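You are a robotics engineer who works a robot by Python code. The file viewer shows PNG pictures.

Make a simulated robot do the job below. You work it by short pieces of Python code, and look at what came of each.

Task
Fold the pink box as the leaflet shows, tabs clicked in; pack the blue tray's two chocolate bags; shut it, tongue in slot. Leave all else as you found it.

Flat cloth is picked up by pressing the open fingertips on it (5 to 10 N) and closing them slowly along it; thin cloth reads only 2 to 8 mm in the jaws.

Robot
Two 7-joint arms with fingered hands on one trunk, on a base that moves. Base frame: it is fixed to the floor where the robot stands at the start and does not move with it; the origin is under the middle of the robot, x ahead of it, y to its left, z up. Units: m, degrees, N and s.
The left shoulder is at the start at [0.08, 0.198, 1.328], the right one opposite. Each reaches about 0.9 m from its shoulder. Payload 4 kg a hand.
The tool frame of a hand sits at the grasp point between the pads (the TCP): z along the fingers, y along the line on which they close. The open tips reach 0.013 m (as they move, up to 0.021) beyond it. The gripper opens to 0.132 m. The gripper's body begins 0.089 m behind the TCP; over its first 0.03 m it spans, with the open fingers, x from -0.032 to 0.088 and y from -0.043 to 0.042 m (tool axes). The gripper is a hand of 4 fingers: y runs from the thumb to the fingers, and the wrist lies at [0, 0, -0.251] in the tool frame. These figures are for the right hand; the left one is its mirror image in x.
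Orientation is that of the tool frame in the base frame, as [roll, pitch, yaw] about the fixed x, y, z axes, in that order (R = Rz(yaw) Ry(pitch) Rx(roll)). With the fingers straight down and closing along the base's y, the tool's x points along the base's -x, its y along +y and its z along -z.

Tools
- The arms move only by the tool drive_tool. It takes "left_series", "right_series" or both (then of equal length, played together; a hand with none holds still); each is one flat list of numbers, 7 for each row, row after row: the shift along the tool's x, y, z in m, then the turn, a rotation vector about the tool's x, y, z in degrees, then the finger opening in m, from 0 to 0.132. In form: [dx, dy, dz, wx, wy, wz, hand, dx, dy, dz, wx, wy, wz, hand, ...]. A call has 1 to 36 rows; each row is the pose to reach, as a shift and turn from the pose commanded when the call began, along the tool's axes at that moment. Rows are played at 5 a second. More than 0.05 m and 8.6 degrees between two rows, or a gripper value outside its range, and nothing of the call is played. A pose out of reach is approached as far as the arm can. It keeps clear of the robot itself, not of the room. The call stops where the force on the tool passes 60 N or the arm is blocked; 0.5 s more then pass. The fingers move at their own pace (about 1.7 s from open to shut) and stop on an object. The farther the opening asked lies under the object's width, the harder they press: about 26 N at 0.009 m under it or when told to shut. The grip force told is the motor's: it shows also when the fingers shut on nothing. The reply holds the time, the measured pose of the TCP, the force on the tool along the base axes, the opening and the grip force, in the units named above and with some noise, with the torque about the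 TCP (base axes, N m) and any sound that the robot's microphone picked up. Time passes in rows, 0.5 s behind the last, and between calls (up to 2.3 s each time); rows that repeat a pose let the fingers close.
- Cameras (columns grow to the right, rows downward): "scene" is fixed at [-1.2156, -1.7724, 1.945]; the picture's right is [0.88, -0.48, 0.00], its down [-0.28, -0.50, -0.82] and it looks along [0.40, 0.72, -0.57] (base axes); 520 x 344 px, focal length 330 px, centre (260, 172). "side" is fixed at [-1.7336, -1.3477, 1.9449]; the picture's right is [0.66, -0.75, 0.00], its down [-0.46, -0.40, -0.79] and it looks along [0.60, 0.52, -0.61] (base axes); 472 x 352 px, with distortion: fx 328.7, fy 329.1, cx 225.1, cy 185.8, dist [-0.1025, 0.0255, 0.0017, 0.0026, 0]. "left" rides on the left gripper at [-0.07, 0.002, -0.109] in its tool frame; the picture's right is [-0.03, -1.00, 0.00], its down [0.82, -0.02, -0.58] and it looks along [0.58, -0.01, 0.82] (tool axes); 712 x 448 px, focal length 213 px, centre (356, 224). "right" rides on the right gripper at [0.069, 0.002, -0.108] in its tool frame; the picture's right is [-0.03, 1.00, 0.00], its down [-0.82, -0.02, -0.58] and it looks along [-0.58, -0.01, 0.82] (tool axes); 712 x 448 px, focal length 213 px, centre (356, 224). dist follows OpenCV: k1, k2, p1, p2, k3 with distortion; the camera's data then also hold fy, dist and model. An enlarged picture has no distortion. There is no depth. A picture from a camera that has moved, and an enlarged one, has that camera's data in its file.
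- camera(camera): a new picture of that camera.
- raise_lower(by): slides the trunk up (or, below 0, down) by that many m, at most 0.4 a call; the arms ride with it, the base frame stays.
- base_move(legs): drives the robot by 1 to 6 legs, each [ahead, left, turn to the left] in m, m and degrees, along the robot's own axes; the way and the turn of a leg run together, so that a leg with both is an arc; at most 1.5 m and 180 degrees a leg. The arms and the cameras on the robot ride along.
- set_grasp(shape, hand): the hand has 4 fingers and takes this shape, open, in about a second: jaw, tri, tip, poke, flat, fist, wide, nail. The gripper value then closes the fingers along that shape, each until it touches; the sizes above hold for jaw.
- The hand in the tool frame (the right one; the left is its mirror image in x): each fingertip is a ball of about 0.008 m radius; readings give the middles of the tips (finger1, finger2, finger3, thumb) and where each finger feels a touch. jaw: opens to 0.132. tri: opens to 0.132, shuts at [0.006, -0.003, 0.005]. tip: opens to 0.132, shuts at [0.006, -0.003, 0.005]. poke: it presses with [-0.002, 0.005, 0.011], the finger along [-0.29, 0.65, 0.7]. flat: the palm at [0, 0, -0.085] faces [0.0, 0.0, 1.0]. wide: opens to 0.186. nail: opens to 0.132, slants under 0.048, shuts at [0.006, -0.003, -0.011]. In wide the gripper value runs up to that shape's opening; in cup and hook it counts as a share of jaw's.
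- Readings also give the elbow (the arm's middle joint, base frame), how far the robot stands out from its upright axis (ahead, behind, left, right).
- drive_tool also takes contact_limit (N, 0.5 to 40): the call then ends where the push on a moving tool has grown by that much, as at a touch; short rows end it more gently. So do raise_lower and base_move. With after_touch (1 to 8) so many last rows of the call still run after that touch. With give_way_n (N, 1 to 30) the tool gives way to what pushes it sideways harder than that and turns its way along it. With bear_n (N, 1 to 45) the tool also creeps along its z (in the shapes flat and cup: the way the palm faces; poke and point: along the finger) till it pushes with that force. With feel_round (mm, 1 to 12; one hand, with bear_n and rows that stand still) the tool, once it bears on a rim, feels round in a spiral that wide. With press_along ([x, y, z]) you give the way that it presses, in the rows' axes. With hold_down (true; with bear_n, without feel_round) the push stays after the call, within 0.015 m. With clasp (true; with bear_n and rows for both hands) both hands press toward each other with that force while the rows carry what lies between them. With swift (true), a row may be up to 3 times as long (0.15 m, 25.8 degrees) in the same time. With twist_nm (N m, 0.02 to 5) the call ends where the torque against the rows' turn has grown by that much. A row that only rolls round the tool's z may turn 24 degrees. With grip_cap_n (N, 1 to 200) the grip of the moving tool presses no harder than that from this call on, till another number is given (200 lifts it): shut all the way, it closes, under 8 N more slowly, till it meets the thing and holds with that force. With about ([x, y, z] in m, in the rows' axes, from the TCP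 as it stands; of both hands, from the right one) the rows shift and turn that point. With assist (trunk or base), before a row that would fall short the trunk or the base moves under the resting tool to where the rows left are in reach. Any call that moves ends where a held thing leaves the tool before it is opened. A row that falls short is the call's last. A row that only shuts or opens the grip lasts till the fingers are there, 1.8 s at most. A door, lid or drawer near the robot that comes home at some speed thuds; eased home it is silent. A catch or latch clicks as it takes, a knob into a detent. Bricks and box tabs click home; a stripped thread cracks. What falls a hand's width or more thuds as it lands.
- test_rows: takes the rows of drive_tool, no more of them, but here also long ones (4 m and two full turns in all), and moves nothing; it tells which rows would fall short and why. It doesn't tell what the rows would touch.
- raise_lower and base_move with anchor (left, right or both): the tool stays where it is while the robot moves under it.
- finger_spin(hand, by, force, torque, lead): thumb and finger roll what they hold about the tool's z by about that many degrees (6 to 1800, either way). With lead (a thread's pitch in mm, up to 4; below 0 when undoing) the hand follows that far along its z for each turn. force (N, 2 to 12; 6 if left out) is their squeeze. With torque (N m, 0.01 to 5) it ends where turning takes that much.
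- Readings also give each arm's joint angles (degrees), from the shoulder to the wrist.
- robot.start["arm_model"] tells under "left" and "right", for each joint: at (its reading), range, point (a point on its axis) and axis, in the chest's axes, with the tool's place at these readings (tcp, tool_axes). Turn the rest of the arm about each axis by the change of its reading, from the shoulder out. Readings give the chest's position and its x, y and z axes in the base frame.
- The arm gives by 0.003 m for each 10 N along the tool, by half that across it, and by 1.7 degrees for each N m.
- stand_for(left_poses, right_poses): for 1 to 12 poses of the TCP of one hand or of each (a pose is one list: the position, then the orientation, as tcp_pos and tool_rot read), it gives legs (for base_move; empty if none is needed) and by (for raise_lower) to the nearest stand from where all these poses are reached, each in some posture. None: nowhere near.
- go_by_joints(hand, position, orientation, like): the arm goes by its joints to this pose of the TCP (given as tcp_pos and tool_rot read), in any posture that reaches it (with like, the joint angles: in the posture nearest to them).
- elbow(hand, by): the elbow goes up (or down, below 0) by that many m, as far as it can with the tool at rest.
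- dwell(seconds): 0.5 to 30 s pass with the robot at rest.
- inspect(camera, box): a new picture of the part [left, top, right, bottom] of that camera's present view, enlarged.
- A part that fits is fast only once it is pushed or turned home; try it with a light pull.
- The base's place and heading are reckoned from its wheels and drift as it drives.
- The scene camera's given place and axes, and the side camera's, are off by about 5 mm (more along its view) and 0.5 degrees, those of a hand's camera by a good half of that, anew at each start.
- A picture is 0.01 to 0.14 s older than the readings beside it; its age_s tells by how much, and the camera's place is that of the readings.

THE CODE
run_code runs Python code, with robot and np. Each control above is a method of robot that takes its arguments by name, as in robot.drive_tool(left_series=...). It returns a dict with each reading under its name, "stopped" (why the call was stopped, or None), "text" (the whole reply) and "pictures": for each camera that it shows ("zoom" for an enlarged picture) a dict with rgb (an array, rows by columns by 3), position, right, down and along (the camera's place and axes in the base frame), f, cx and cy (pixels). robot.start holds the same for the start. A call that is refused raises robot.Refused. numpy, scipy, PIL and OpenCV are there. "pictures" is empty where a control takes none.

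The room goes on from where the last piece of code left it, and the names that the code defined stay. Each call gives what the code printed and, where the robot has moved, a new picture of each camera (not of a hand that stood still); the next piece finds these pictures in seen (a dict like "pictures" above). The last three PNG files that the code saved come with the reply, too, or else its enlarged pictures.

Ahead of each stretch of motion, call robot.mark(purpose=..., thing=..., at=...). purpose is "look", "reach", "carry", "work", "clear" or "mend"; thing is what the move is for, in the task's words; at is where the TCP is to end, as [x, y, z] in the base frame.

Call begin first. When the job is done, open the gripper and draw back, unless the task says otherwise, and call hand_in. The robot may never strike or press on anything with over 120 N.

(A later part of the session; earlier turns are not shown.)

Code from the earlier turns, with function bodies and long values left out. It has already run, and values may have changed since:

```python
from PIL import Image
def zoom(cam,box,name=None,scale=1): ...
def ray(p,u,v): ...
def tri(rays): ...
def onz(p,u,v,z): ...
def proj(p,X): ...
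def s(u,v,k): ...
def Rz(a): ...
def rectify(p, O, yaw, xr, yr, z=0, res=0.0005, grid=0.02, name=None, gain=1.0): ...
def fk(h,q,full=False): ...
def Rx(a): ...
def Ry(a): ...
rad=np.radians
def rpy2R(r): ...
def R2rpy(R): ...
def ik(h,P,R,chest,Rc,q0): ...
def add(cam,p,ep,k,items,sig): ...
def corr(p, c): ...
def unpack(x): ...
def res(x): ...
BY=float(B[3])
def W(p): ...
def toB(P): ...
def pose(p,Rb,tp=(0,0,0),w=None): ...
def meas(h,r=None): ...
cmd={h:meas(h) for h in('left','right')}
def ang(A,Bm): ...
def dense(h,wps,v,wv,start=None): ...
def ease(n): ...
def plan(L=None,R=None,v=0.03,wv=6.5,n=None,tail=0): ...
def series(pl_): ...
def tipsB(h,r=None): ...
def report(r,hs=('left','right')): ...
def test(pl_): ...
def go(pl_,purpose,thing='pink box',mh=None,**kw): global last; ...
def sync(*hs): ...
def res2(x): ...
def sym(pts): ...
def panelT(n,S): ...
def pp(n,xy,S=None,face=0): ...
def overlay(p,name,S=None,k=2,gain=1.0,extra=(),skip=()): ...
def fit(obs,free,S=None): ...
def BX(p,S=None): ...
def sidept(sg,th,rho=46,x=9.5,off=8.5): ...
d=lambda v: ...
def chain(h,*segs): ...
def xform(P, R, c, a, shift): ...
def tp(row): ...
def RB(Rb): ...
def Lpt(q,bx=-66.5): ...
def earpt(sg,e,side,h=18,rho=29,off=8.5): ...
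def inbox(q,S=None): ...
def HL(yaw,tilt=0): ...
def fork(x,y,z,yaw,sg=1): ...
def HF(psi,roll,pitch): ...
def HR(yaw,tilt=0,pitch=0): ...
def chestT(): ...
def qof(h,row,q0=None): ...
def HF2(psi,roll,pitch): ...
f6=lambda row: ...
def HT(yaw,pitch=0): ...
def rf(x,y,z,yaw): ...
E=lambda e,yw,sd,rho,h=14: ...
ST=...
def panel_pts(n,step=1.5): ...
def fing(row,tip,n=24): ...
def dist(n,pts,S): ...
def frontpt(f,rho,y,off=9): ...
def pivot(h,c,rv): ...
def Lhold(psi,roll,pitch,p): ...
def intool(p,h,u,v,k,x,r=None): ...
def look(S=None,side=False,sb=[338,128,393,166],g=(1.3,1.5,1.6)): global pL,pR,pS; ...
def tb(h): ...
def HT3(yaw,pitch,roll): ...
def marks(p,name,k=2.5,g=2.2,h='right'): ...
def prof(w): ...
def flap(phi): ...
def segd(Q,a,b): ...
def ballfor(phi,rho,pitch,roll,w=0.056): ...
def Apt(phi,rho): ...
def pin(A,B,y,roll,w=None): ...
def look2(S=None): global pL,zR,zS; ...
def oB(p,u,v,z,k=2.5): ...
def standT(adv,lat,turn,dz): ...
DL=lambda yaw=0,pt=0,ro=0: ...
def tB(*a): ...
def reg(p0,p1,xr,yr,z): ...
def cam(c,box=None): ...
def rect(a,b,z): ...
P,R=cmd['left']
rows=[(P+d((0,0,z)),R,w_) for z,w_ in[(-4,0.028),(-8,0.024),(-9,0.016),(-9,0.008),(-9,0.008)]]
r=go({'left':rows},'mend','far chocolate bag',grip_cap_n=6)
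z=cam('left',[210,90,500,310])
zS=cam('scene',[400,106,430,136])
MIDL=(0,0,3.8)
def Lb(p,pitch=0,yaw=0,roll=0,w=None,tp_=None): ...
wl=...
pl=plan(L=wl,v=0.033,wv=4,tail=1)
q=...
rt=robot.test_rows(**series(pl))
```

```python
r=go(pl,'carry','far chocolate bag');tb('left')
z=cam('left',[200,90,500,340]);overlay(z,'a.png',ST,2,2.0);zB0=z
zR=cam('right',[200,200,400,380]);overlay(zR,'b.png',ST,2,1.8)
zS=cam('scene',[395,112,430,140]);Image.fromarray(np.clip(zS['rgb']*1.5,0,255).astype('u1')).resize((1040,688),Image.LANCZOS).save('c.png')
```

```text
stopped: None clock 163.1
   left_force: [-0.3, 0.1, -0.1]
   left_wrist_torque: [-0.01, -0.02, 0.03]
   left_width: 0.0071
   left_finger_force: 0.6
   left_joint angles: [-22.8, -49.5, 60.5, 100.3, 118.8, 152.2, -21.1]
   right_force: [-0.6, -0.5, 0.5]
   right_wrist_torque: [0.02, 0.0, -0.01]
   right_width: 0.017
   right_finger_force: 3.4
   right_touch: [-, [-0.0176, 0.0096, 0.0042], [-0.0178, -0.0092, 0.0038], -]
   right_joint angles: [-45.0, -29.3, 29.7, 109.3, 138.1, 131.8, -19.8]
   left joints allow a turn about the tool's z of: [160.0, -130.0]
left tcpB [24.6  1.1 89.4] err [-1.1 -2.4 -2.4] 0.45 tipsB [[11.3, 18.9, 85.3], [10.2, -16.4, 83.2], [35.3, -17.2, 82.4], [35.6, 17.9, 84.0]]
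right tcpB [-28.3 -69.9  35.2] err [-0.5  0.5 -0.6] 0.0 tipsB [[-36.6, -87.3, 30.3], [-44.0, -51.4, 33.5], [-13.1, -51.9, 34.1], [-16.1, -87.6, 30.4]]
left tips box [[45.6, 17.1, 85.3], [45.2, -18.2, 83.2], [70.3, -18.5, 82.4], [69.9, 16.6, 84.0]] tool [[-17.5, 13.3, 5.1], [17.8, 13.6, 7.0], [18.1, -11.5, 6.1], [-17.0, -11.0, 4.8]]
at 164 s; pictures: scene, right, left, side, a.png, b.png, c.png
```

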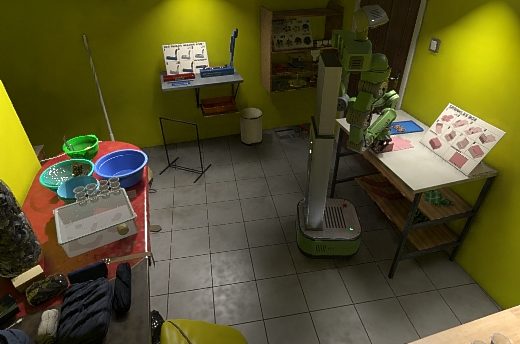

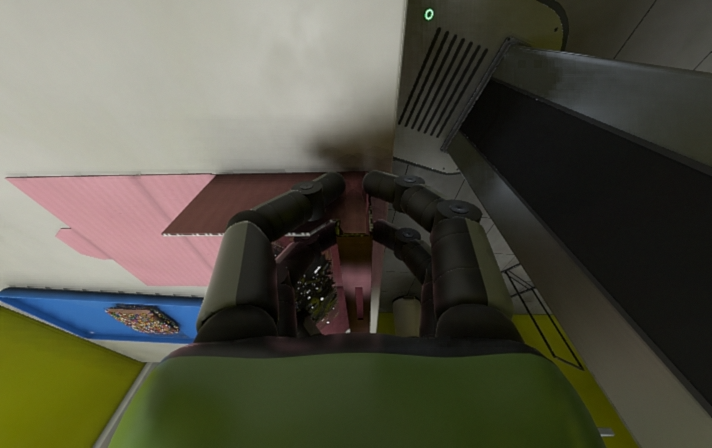

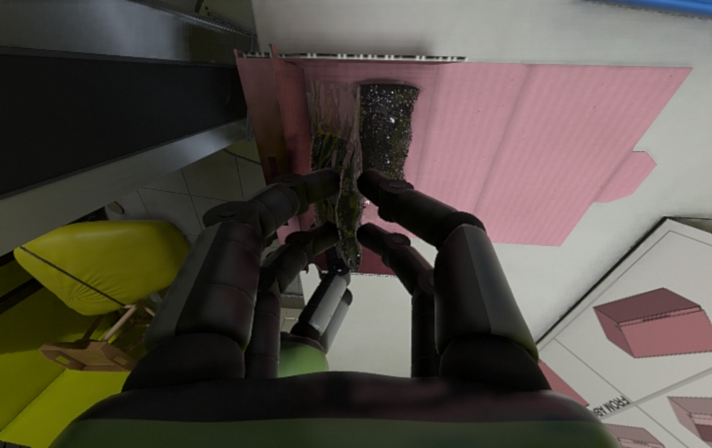

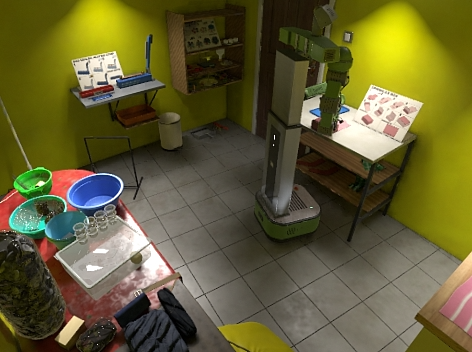

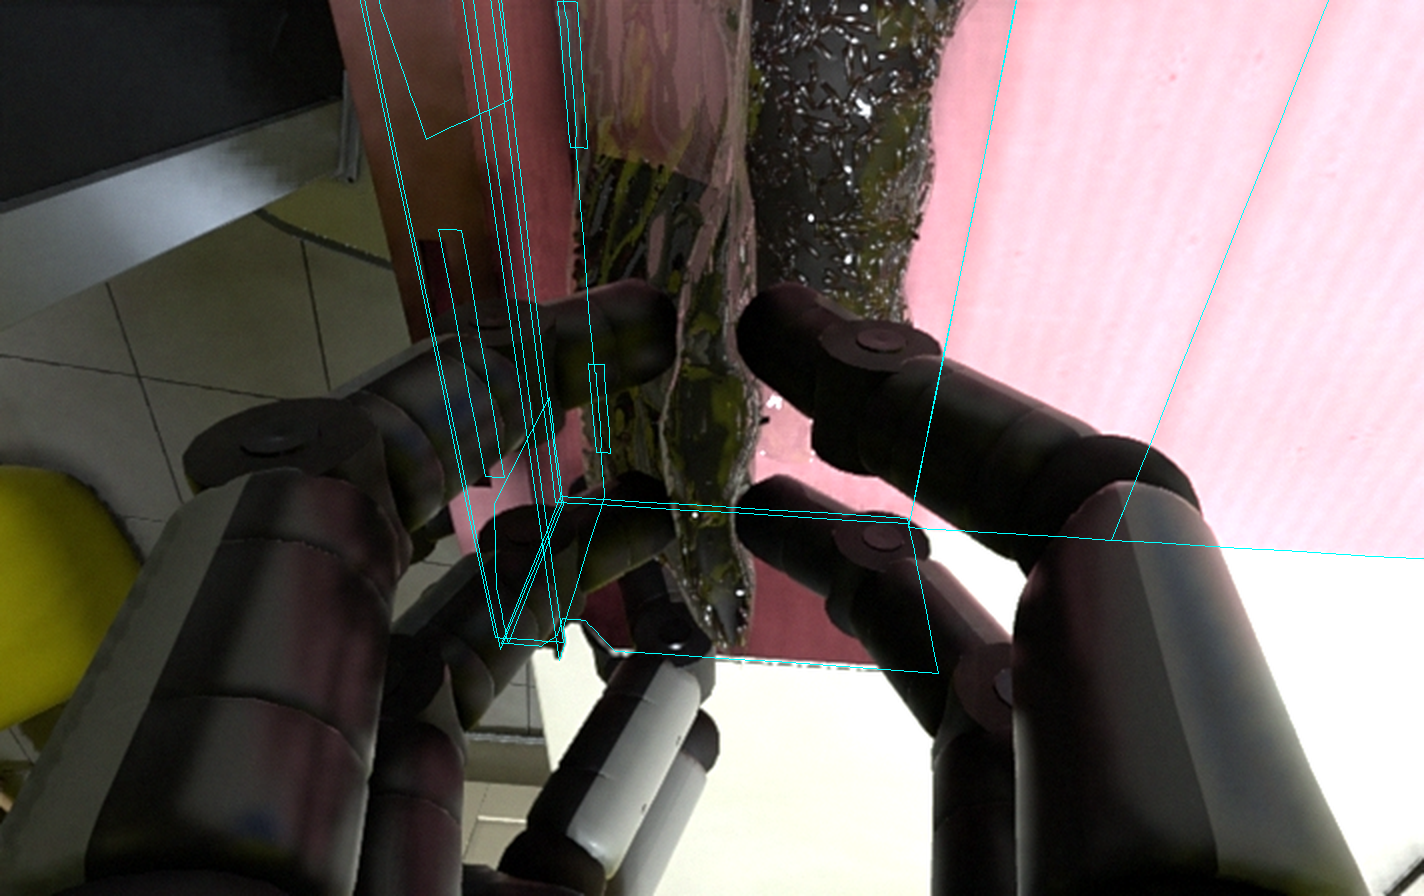

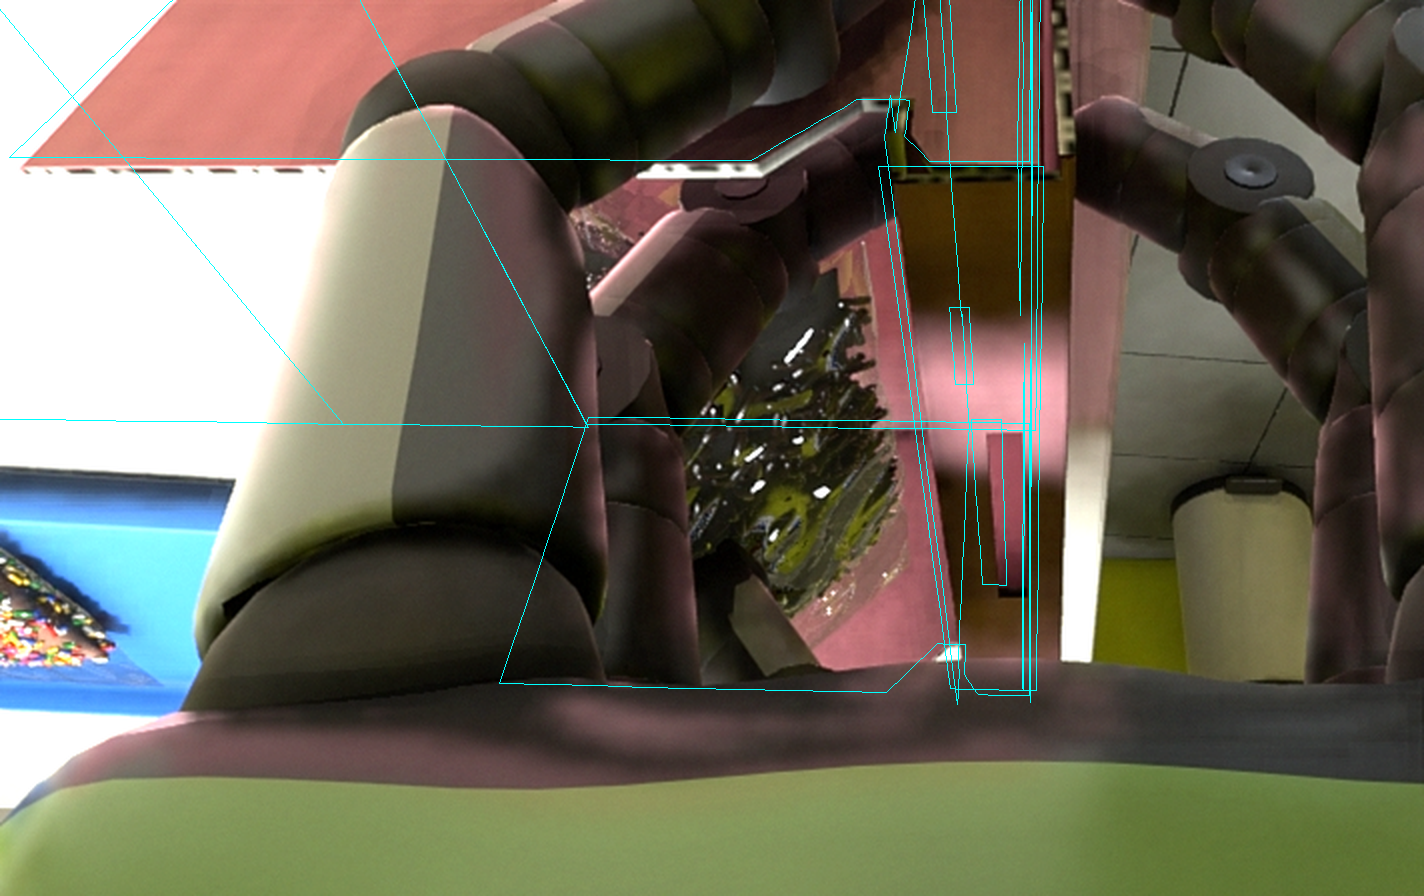

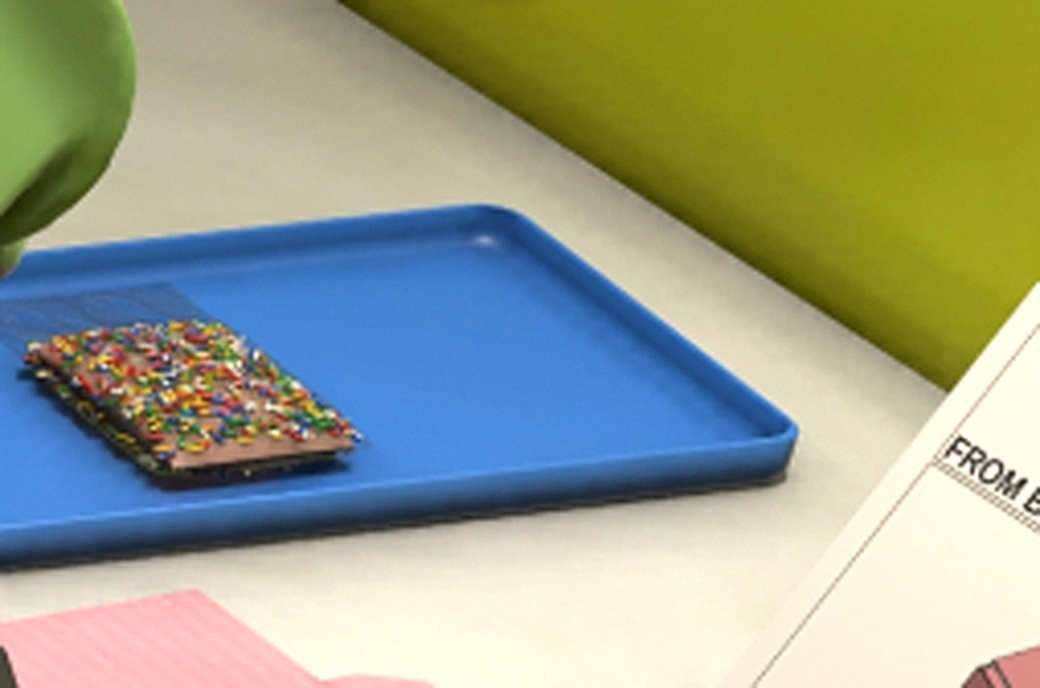

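```python
pl=plan(L=[Lb((60,3,70),-5),Lb((62,3,56),-7),Lb((70,3,48),-10),Lb((80,3,45),-13)],v=0.011,wv=3)
P,R,_=pl['left'][-1]
r=go(pl,'carry','far chocolate bag');tb('left')
rows=[(P,R,0.022),Lb((82,3,47),-13,w=0.036),Lb((88,3,55),-12,w=0.04),Lb((100,2,66),-10,w=0.04),Lb((120,1,74),-9,w=0.04),Lb((142,0,76),-8,w=0.04),Lb((158,0,75),-8,w=0.04),Lb((164,0,74),-8,w=0.04)]
r=go({'left':rows},'clear','far chocolate bag');tb('left')
z=cam('left',[40,40,420,330]);overlay(z,'a.png',ST,2,1.7);zB1=z
zR=cam('right',[200,200,400,380]);overlay(zR,'b.png',ST,2,1.8)
```

```text
stopped: None clock 165.8
   left_force: [-0.1, 0.7, 1.1]
   left_wrist_torque: [0.01, 0.01, -0.01]
   left_width: 0.0073
   left_finger_force: 0.0
   left_joint angles: [-14.1, -41.4, 60.3, 84.5, 124.6, 151.5, -27.8]
   right_force: [0.2, 0.1, 3.0]
   right_wrist_torque: [0.06, -0.01, -0.02]
   right_width: 0.0149
   right_finger_force: 0.4
   right_touch: [-, [-0.0187, 0.0085, 0.0064], [-0.0182, -0.0104, 0.0053], -]
   right_joint angles: [-45.0, -28.5, 28.1, 110.2, 138.0, 132.0, -20.0]
   left joints allow a turn about the tool's z of: [160.0, -210.0]
left tcpB [45.7  3.2 48.4] err [-0.6 -0.9 -0.3] 0.11 tipsB [[32.0, 21.0, 46.4], [30.6, -14.3, 44.6], [55.2, -15.1, 39.9], [55.7, 20.0, 41.3]]
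right tcpB [-28.4 -69.9  35.5] err [-0.6  0.5 -0.3] 0.0 tipsB [[-43.3, -86.4, 27.8], [-43.6, -50.8, 32.6], [-12.2, -52.1, 33.3], [-12.9, -87.1, 29.0]]
left tips box [[66.2, 19.6, 46.4], [65.5, -15.7, 44.6], [90.1, -16.0, 39.9], [90.0, 19.1, 41.3]] tool [[-17.5, 13.3, 5.1], [17.8, 13.6, 7.0], [18.1, -11.5, 6.1], [-17.0, -11.0, 4.8]]
stopped: None clock 168.3
   left_force: [0.1, -0.3, -0.9]
   left_wrist_torque: [0.02, 0.0, 0.0]
   left_width: 0.0397
   left_finger_force: 0.0
   left_joint angles: [-8.9, -33.3, 69.6, 69.6, 123.0, 149.0, -32.1]
   right_force: [-1.1, 0.1, 1.5]
   right_wrist_torque: [0.02, 0.01, 0.0]
   right_width: 0.0149
   right_finger_force: 0.5
   right_touch: [-, [-0.0174, 0.009, 0.0056], [-0.0181, -0.0094, 0.0051], -]
   right_joint angles: [-45.0, -26.9, 25.2, 111.8, 137.6, 132.6, -20.3]
   left joints allow a turn about the tool's z of: [150.0, -210.0]
left tcpB [130.1  -1.9  78.3] err [ 0.2 -1.5  0.5] 0.2 tipsB [[101.7, 16.7, 77.8], [101.1, -20.0, 75.8], [157.0, -20.3, 69.1], [157.0, 15.3, 69.7]]
right tcpB [-28.1 -69.9  35.4] err [-0.3  0.4 -0.4] 0.0 tipsB [[-42.9, -86.4, 27.7], [-43.7, -50.4, 31.5], [-11.9, -52.1, 33.2], [-12.6, -87.1, 28.9]]
left tips box [[136.0, 16.6, 77.8], [136.1, -20.1, 75.8], [192.0, -19.4, 69.1], [191.4, 16.2, 69.7]] tool [[-18.1, 28.4, 4.6], [18.6, 28.1, 6.4], [17.9, -28.2, 5.3], [-17.7, -27.5, 4.9]]
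at 169 s; pictures: scene, left, side, a.png, b.png
```

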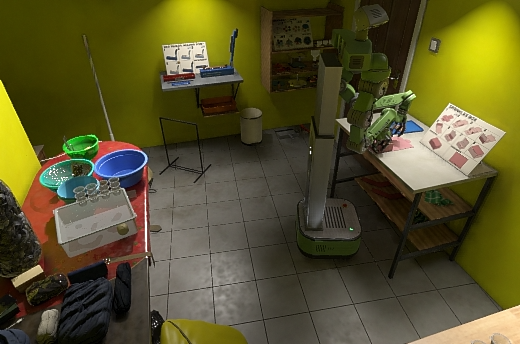

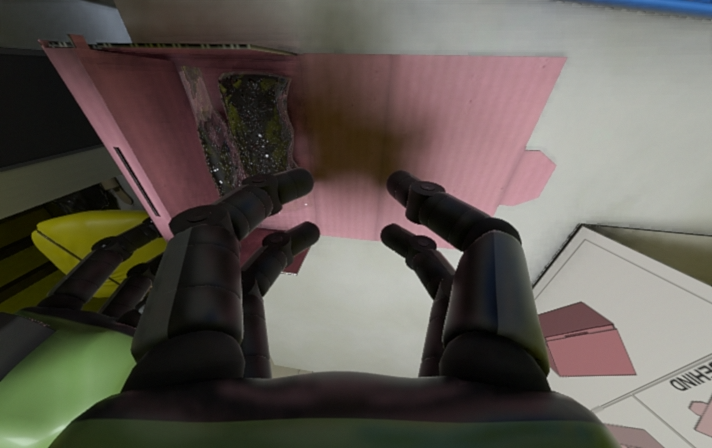

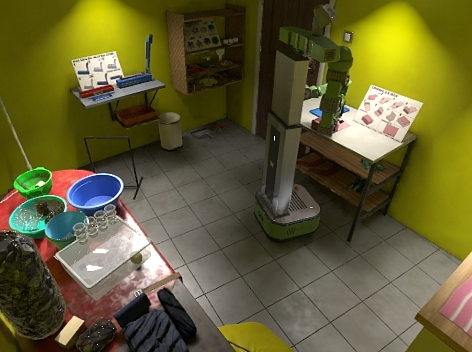

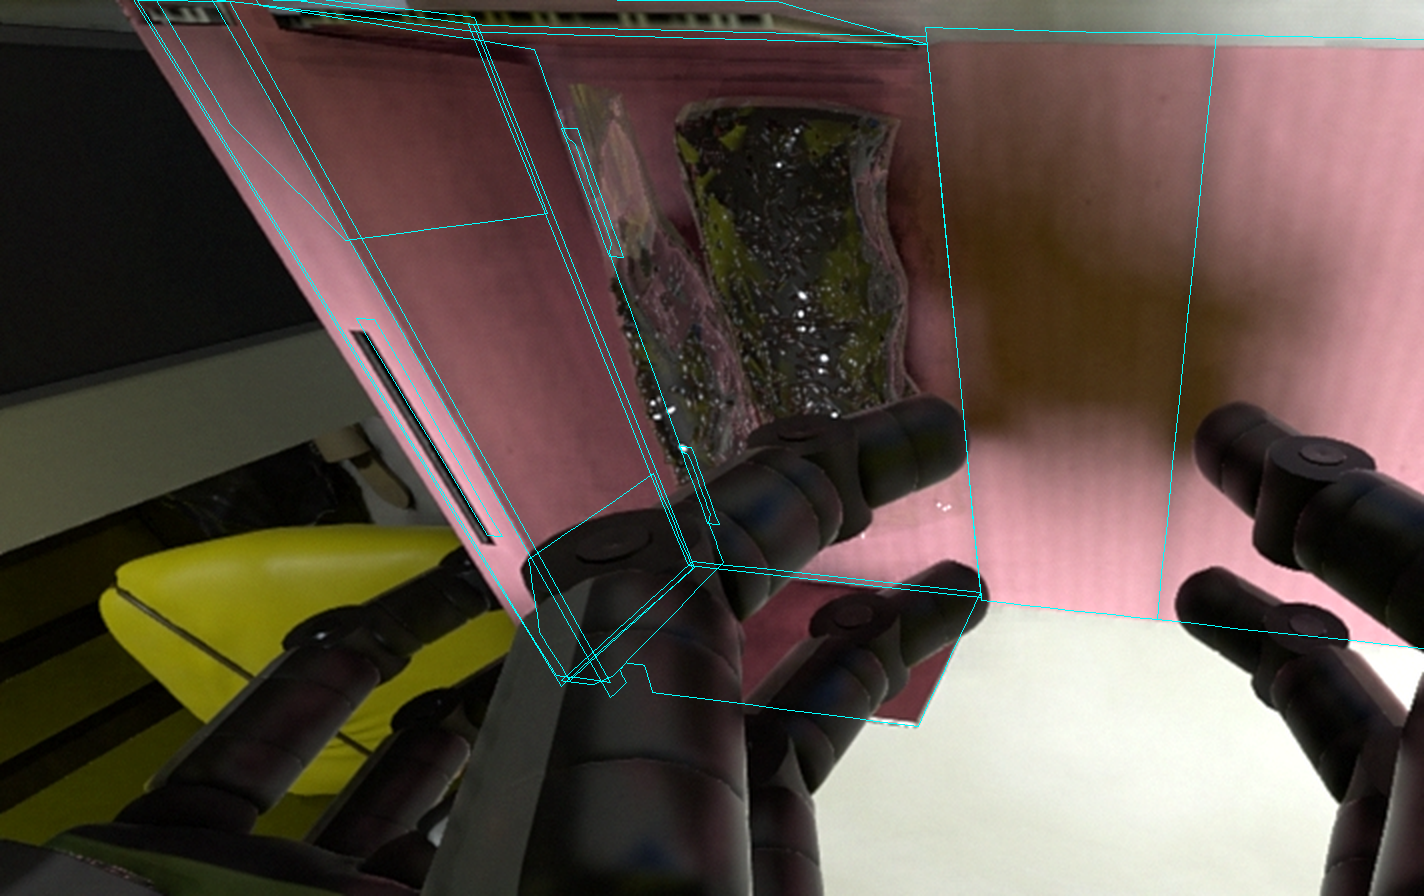

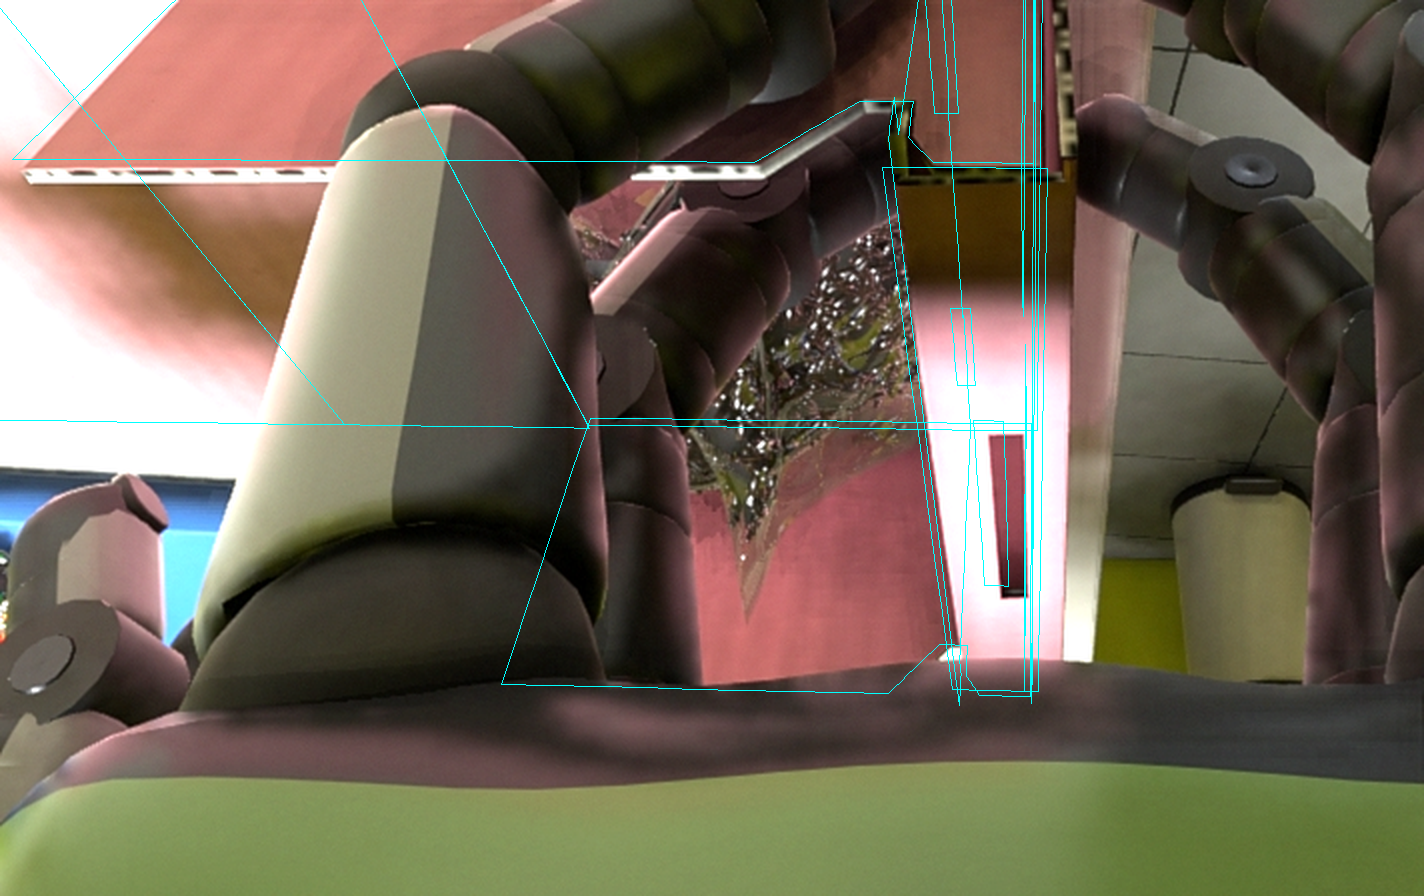

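```python
o,dd=ray(zR,*s(748,622,2));o=inbox(toB(o));dd=Rz(BY+rad(ST['yaw'])).T@dd
print('flap top corner',[np.round(o+dd*(y-o[1])/dd[1],1).tolist() for y in(55,65,72)])
ST.update(x=-35.5,y=1.5)
R0=cmd['right'];EDG=BX((-1.25,0,-2.5));ST0=dict(ST)
def Rtilt(a,w=0.004):
    P,R=R0;ax=Rz(BY+rad(ST0['yaw']));Q=ax@Ry(rad(-a))@ax.T;cw=W(EDG);return (cw+Q@(P-cw),Q@R,w)
def FB(p): return BX(p,dict(ST,pitch=0,roll=0,z=0))          # level box frame
def LA(A,pitch,w,y=0): return pose(FB((A[0],y,A[1])),HF2(0,0,pitch),(18,-(w*500+8),5.2),w)
pl=plan(L=[LA((270,66),-12,0.04,-4),LA((322,42),-17,0.04)],v=0.022,wv=4,tail=1);n=len(pl['left']);print(n)
ta=[0,0,0.6,1.8,3.2,4.5,5.3,5.5]+[5.5]*10
pl['right']=[Rtilt(a) for a in ta[:n]]
print(max(qof('left',row)[1] for row in pl['left']),np.round(qof('left',pl['left'][-1])[0]),np.round(qof('right',pl['right'][-1])[0]))
r=go(pl,'reach',mh='left',grip_cap_n=16);tb('left')
ST['pitch']=-5.5
look(sb=[370,118,420,156],g=(1.3,1.2,1.3))
```

```text
flap top corner [[56.9, 55.0, 56.4], [59.5, 65.0, 52.5], [61.3, 72.0, 49.8]]
9
0.0003509046454819204 [  2.   9.  47.  39. 127. 146. -41.] [-47. -30.  22. 117. 141. 123. -13.]
stopped: stopped in row 5 (right hand): the held thing left the tool; the commanded pose is now the measured one clock 169.9
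   left_force: [0.1, 0.6, 0.7]
   left_wrist_torque: [0.01, 0.03, 0.02]
   left_width: 0.04
   left_finger_force: 0.0
   left_joint angles: [-4.3, -23.2, 69.1, 58.0, 122.2, 150.2, -37.6]
   right_force: [1.3, 0.8, 0.5]
   right_wrist_torque: [-0.03, -0.01, -0.03]
   right_width: 0.0121
   right_finger_force: 9.9
   right_touch: [-, [-0.018, 0.0087, 0.0051], [-0.0181, -0.0099, 0.0058], -]
   right_joint angles: [-45.3, -27.0, 25.0, 112.1, 137.7, 132.1, -19.7]
   left joints allow a turn about the tool's z of: [150.0, -220.0]
   right joints allow a turn about the tool's z of: [190.0, -160.0]
   stopped in row 5 (right hand): the held thing left the tool; the commanded pose is now the measured one
left tcpB [170.2   5.   78.7] err [0. 0. 0.] 0.0 tipsB [[141.8, 23.6, 79.5], [141.0, -13.1, 77.5], [196.6, -13.4, 68.2], [196.6, 22.2, 68.9]]
right tcpB [-29.4 -68.8  35. ] err [0. 0. 0.] 0.0 tipsB [[-33.3, -86.4, 31.7], [-43.9, -49.6, 31.5], [-13.8, -50.6, 33.1], [-21.5, -86.3, 29.3]]
left tips box [[176.8, 25.3, 79.5], [176.8, -11.3, 77.5], [232.3, -10.6, 68.2], [231.7, 25.0, 68.9]] tool [[-18.1, 28.4, 4.6], [18.6, 28.1, 6.4], [17.9, -28.2, 5.3], [-17.7, -27.5, 4.9]]
at 170 s; pictures: scene, left, side, a.png, b.png, c.png
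```

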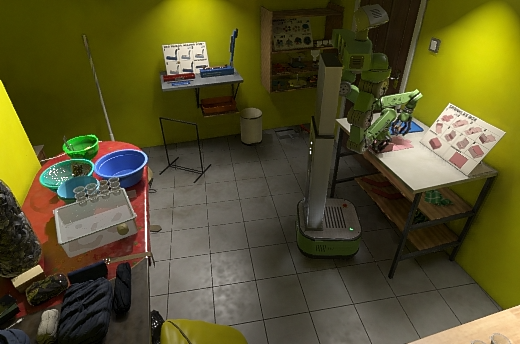

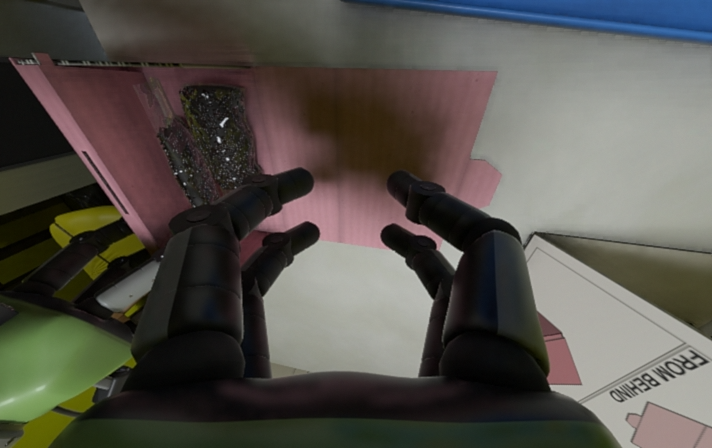

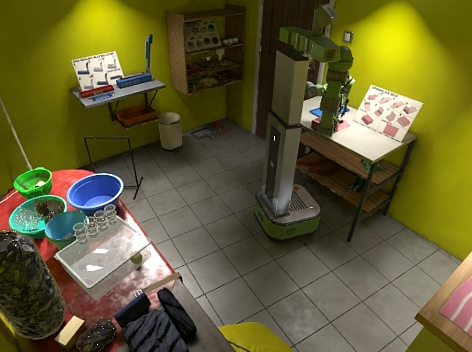

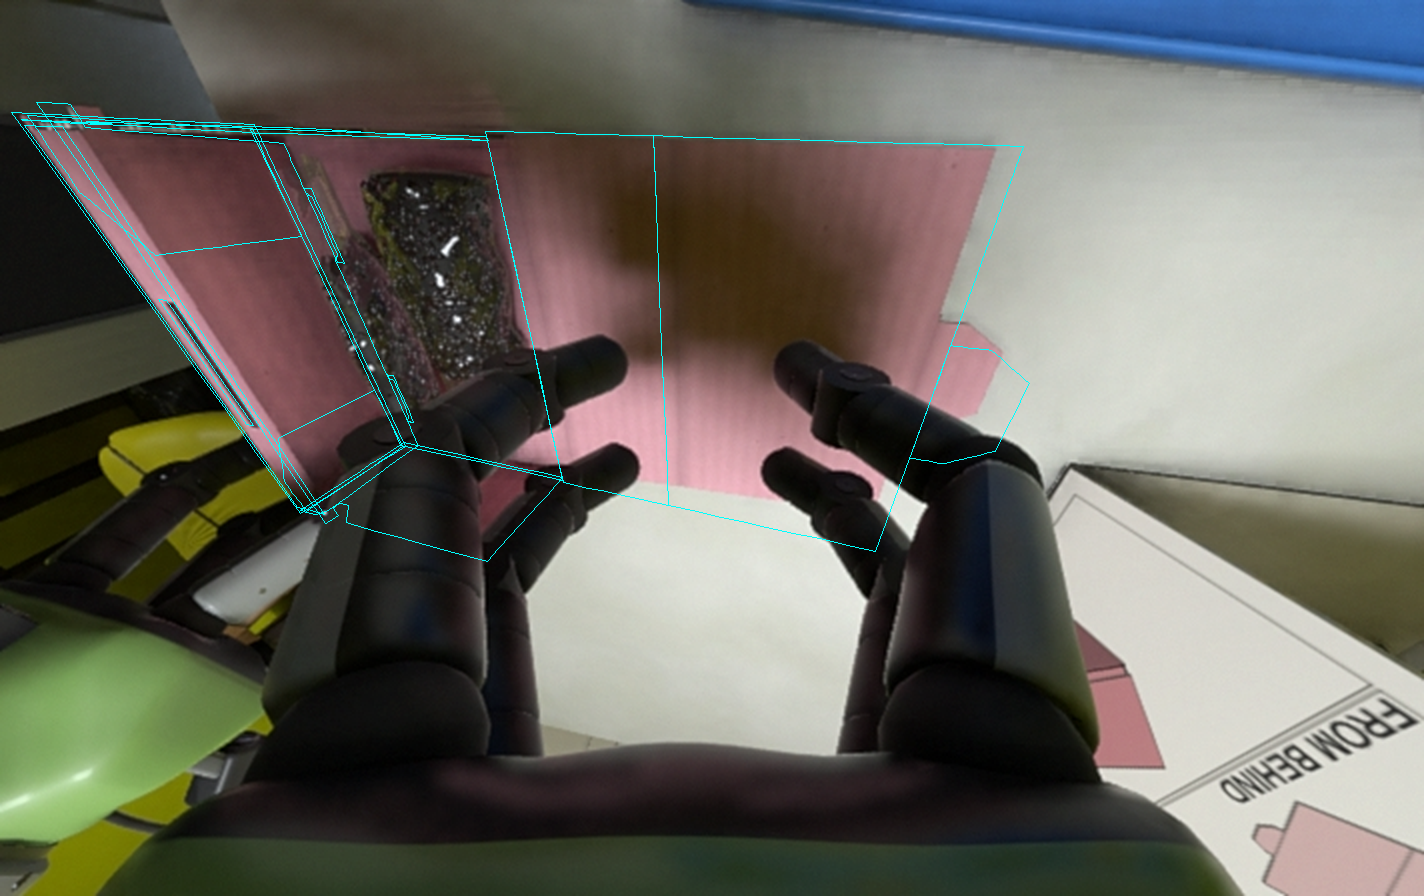

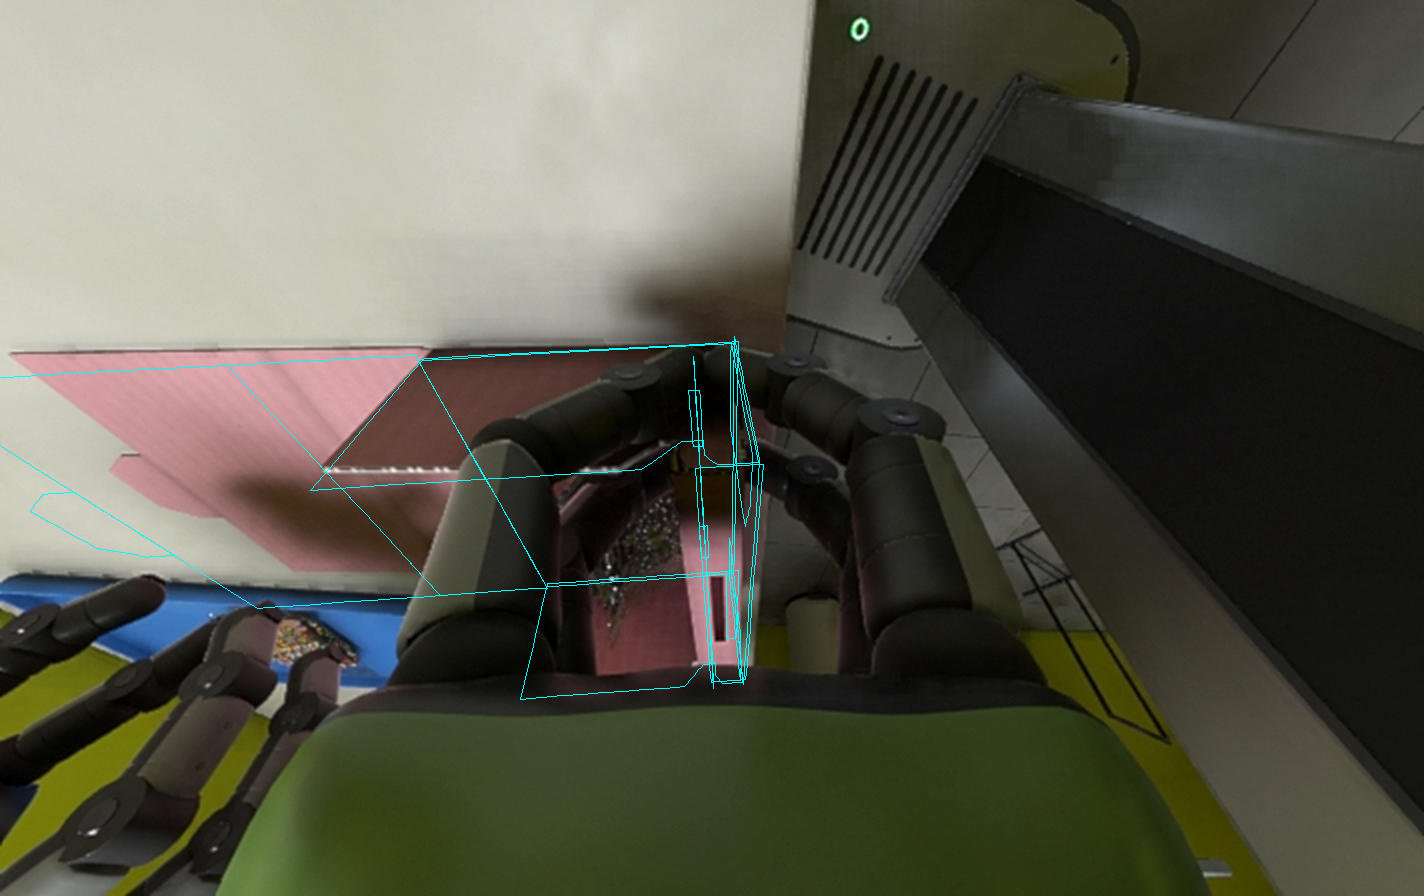

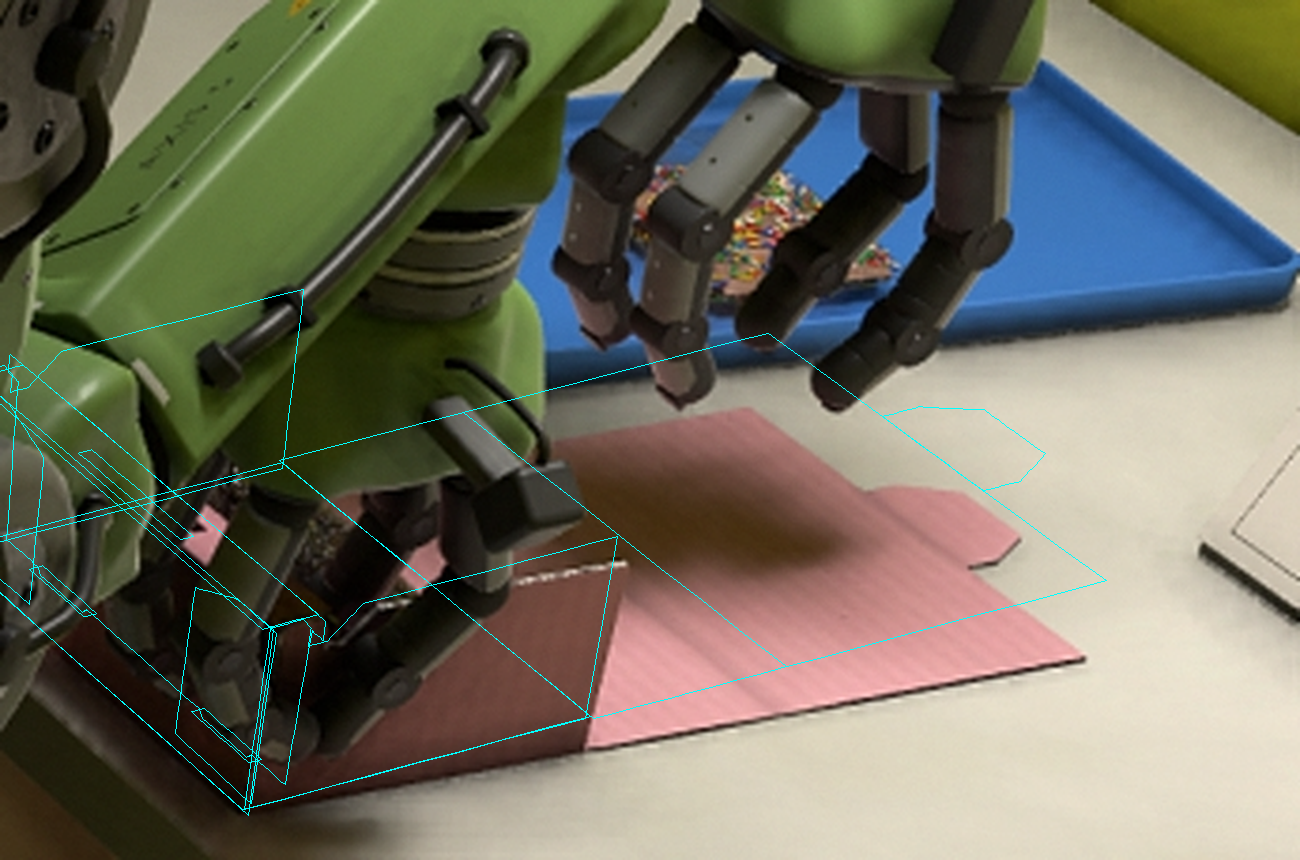

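```python
ST['pitch']=0
print(ang(cmd['right'][1],R0[1]),np.round(Rz(BY).T@(cmd['right'][0]-R0[0])*1000,1))
R0=cmd['right'];print('R pitch now',ang(R0[1],Rtilt(0)[1]))
pl=plan(L=[LA((280,63),-13,0.04,-4),LA((322,42),-17,0.04)],v=0.02,wv=4,tail=2);n=len(pl['left']);print(n)
ta=[0.5,1.6,3.0,4.2,5.0,5.3]+[5.3]*10
pl['right']=[Rtilt(a) for a in ta[:n]]
r=go(pl,'reach',mh='left',grip_cap_n=14);tb('left')
ST['pitch']=-5.5
look(sb=[370,118,420,156],g=(1.3,1.2,1.3))
```

```text
0.2336791377995777 [-1.7  1.6 -0.8]
R pitch now 0.0
9
stopped: None clock 172.4
   left_force: [0.2, -0.5, -0.3]
   left_mean force: [0.56, -0.26, 0.07]
   left_wrist_torque: [0.0, -0.01, 0.01]
   left_width: 0.04
   left_finger_force: 0.2
   left_joint angles: [2.4, 8.1, 49.2, 37.4, 128.2, 143.6, -39.4]
   right_force: [0.0, 0.1, -0.1]
   right_mean force: [-0.04, -0.22, 0.01]
   right_wrist_torque: [0.0, 0.04, -0.04]
   right_width: 0.0124
   right_finger_force: 6.2
   right_touch: [-, [-0.0174, 0.009, 0.006], [-0.0193, -0.0099, 0.005], -]
   right_joint angles: [-48.2, -29.8, 22.1, 117.4, 140.3, 123.3, -12.6]
   left joints allow a turn about the tool's z of: [140.0, -220.0]
   right joints allow a turn about the tool's z of: [180.0, -160.0]
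left tcpB [264.7  14.7  53.7] err [ 3.2  0.6 -1.5] 0.26 tipsB [[236.6, 33.3, 57.5], [235.6, -3.3, 55.7], [289.8, -3.7, 40.4], [290.0, 31.9, 41.1]]
right tcpB [-32.3 -68.9  37.1] err [ 0.7 -0.2  1.5] 0.25 tipsB [[-37.0, -86.0, 31.7], [-44.9, -50.1, 31.9], [-15.5, -50.7, 34.5], [-23.0, -86.4, 33.2]]
left tips box [[271.5, 36.8, 57.5], [271.2, 0.1, 55.7], [325.4, 0.7, 40.4], [324.9, 36.3, 41.1]] tool [[-18.1, 28.4, 4.6], [18.6, 28.1, 6.4], [17.9, -28.2, 5.3], [-17.7, -27.5, 4.9]]
at 172 s; pictures: scene, right, left, side, a.png, b.png, c.png
```

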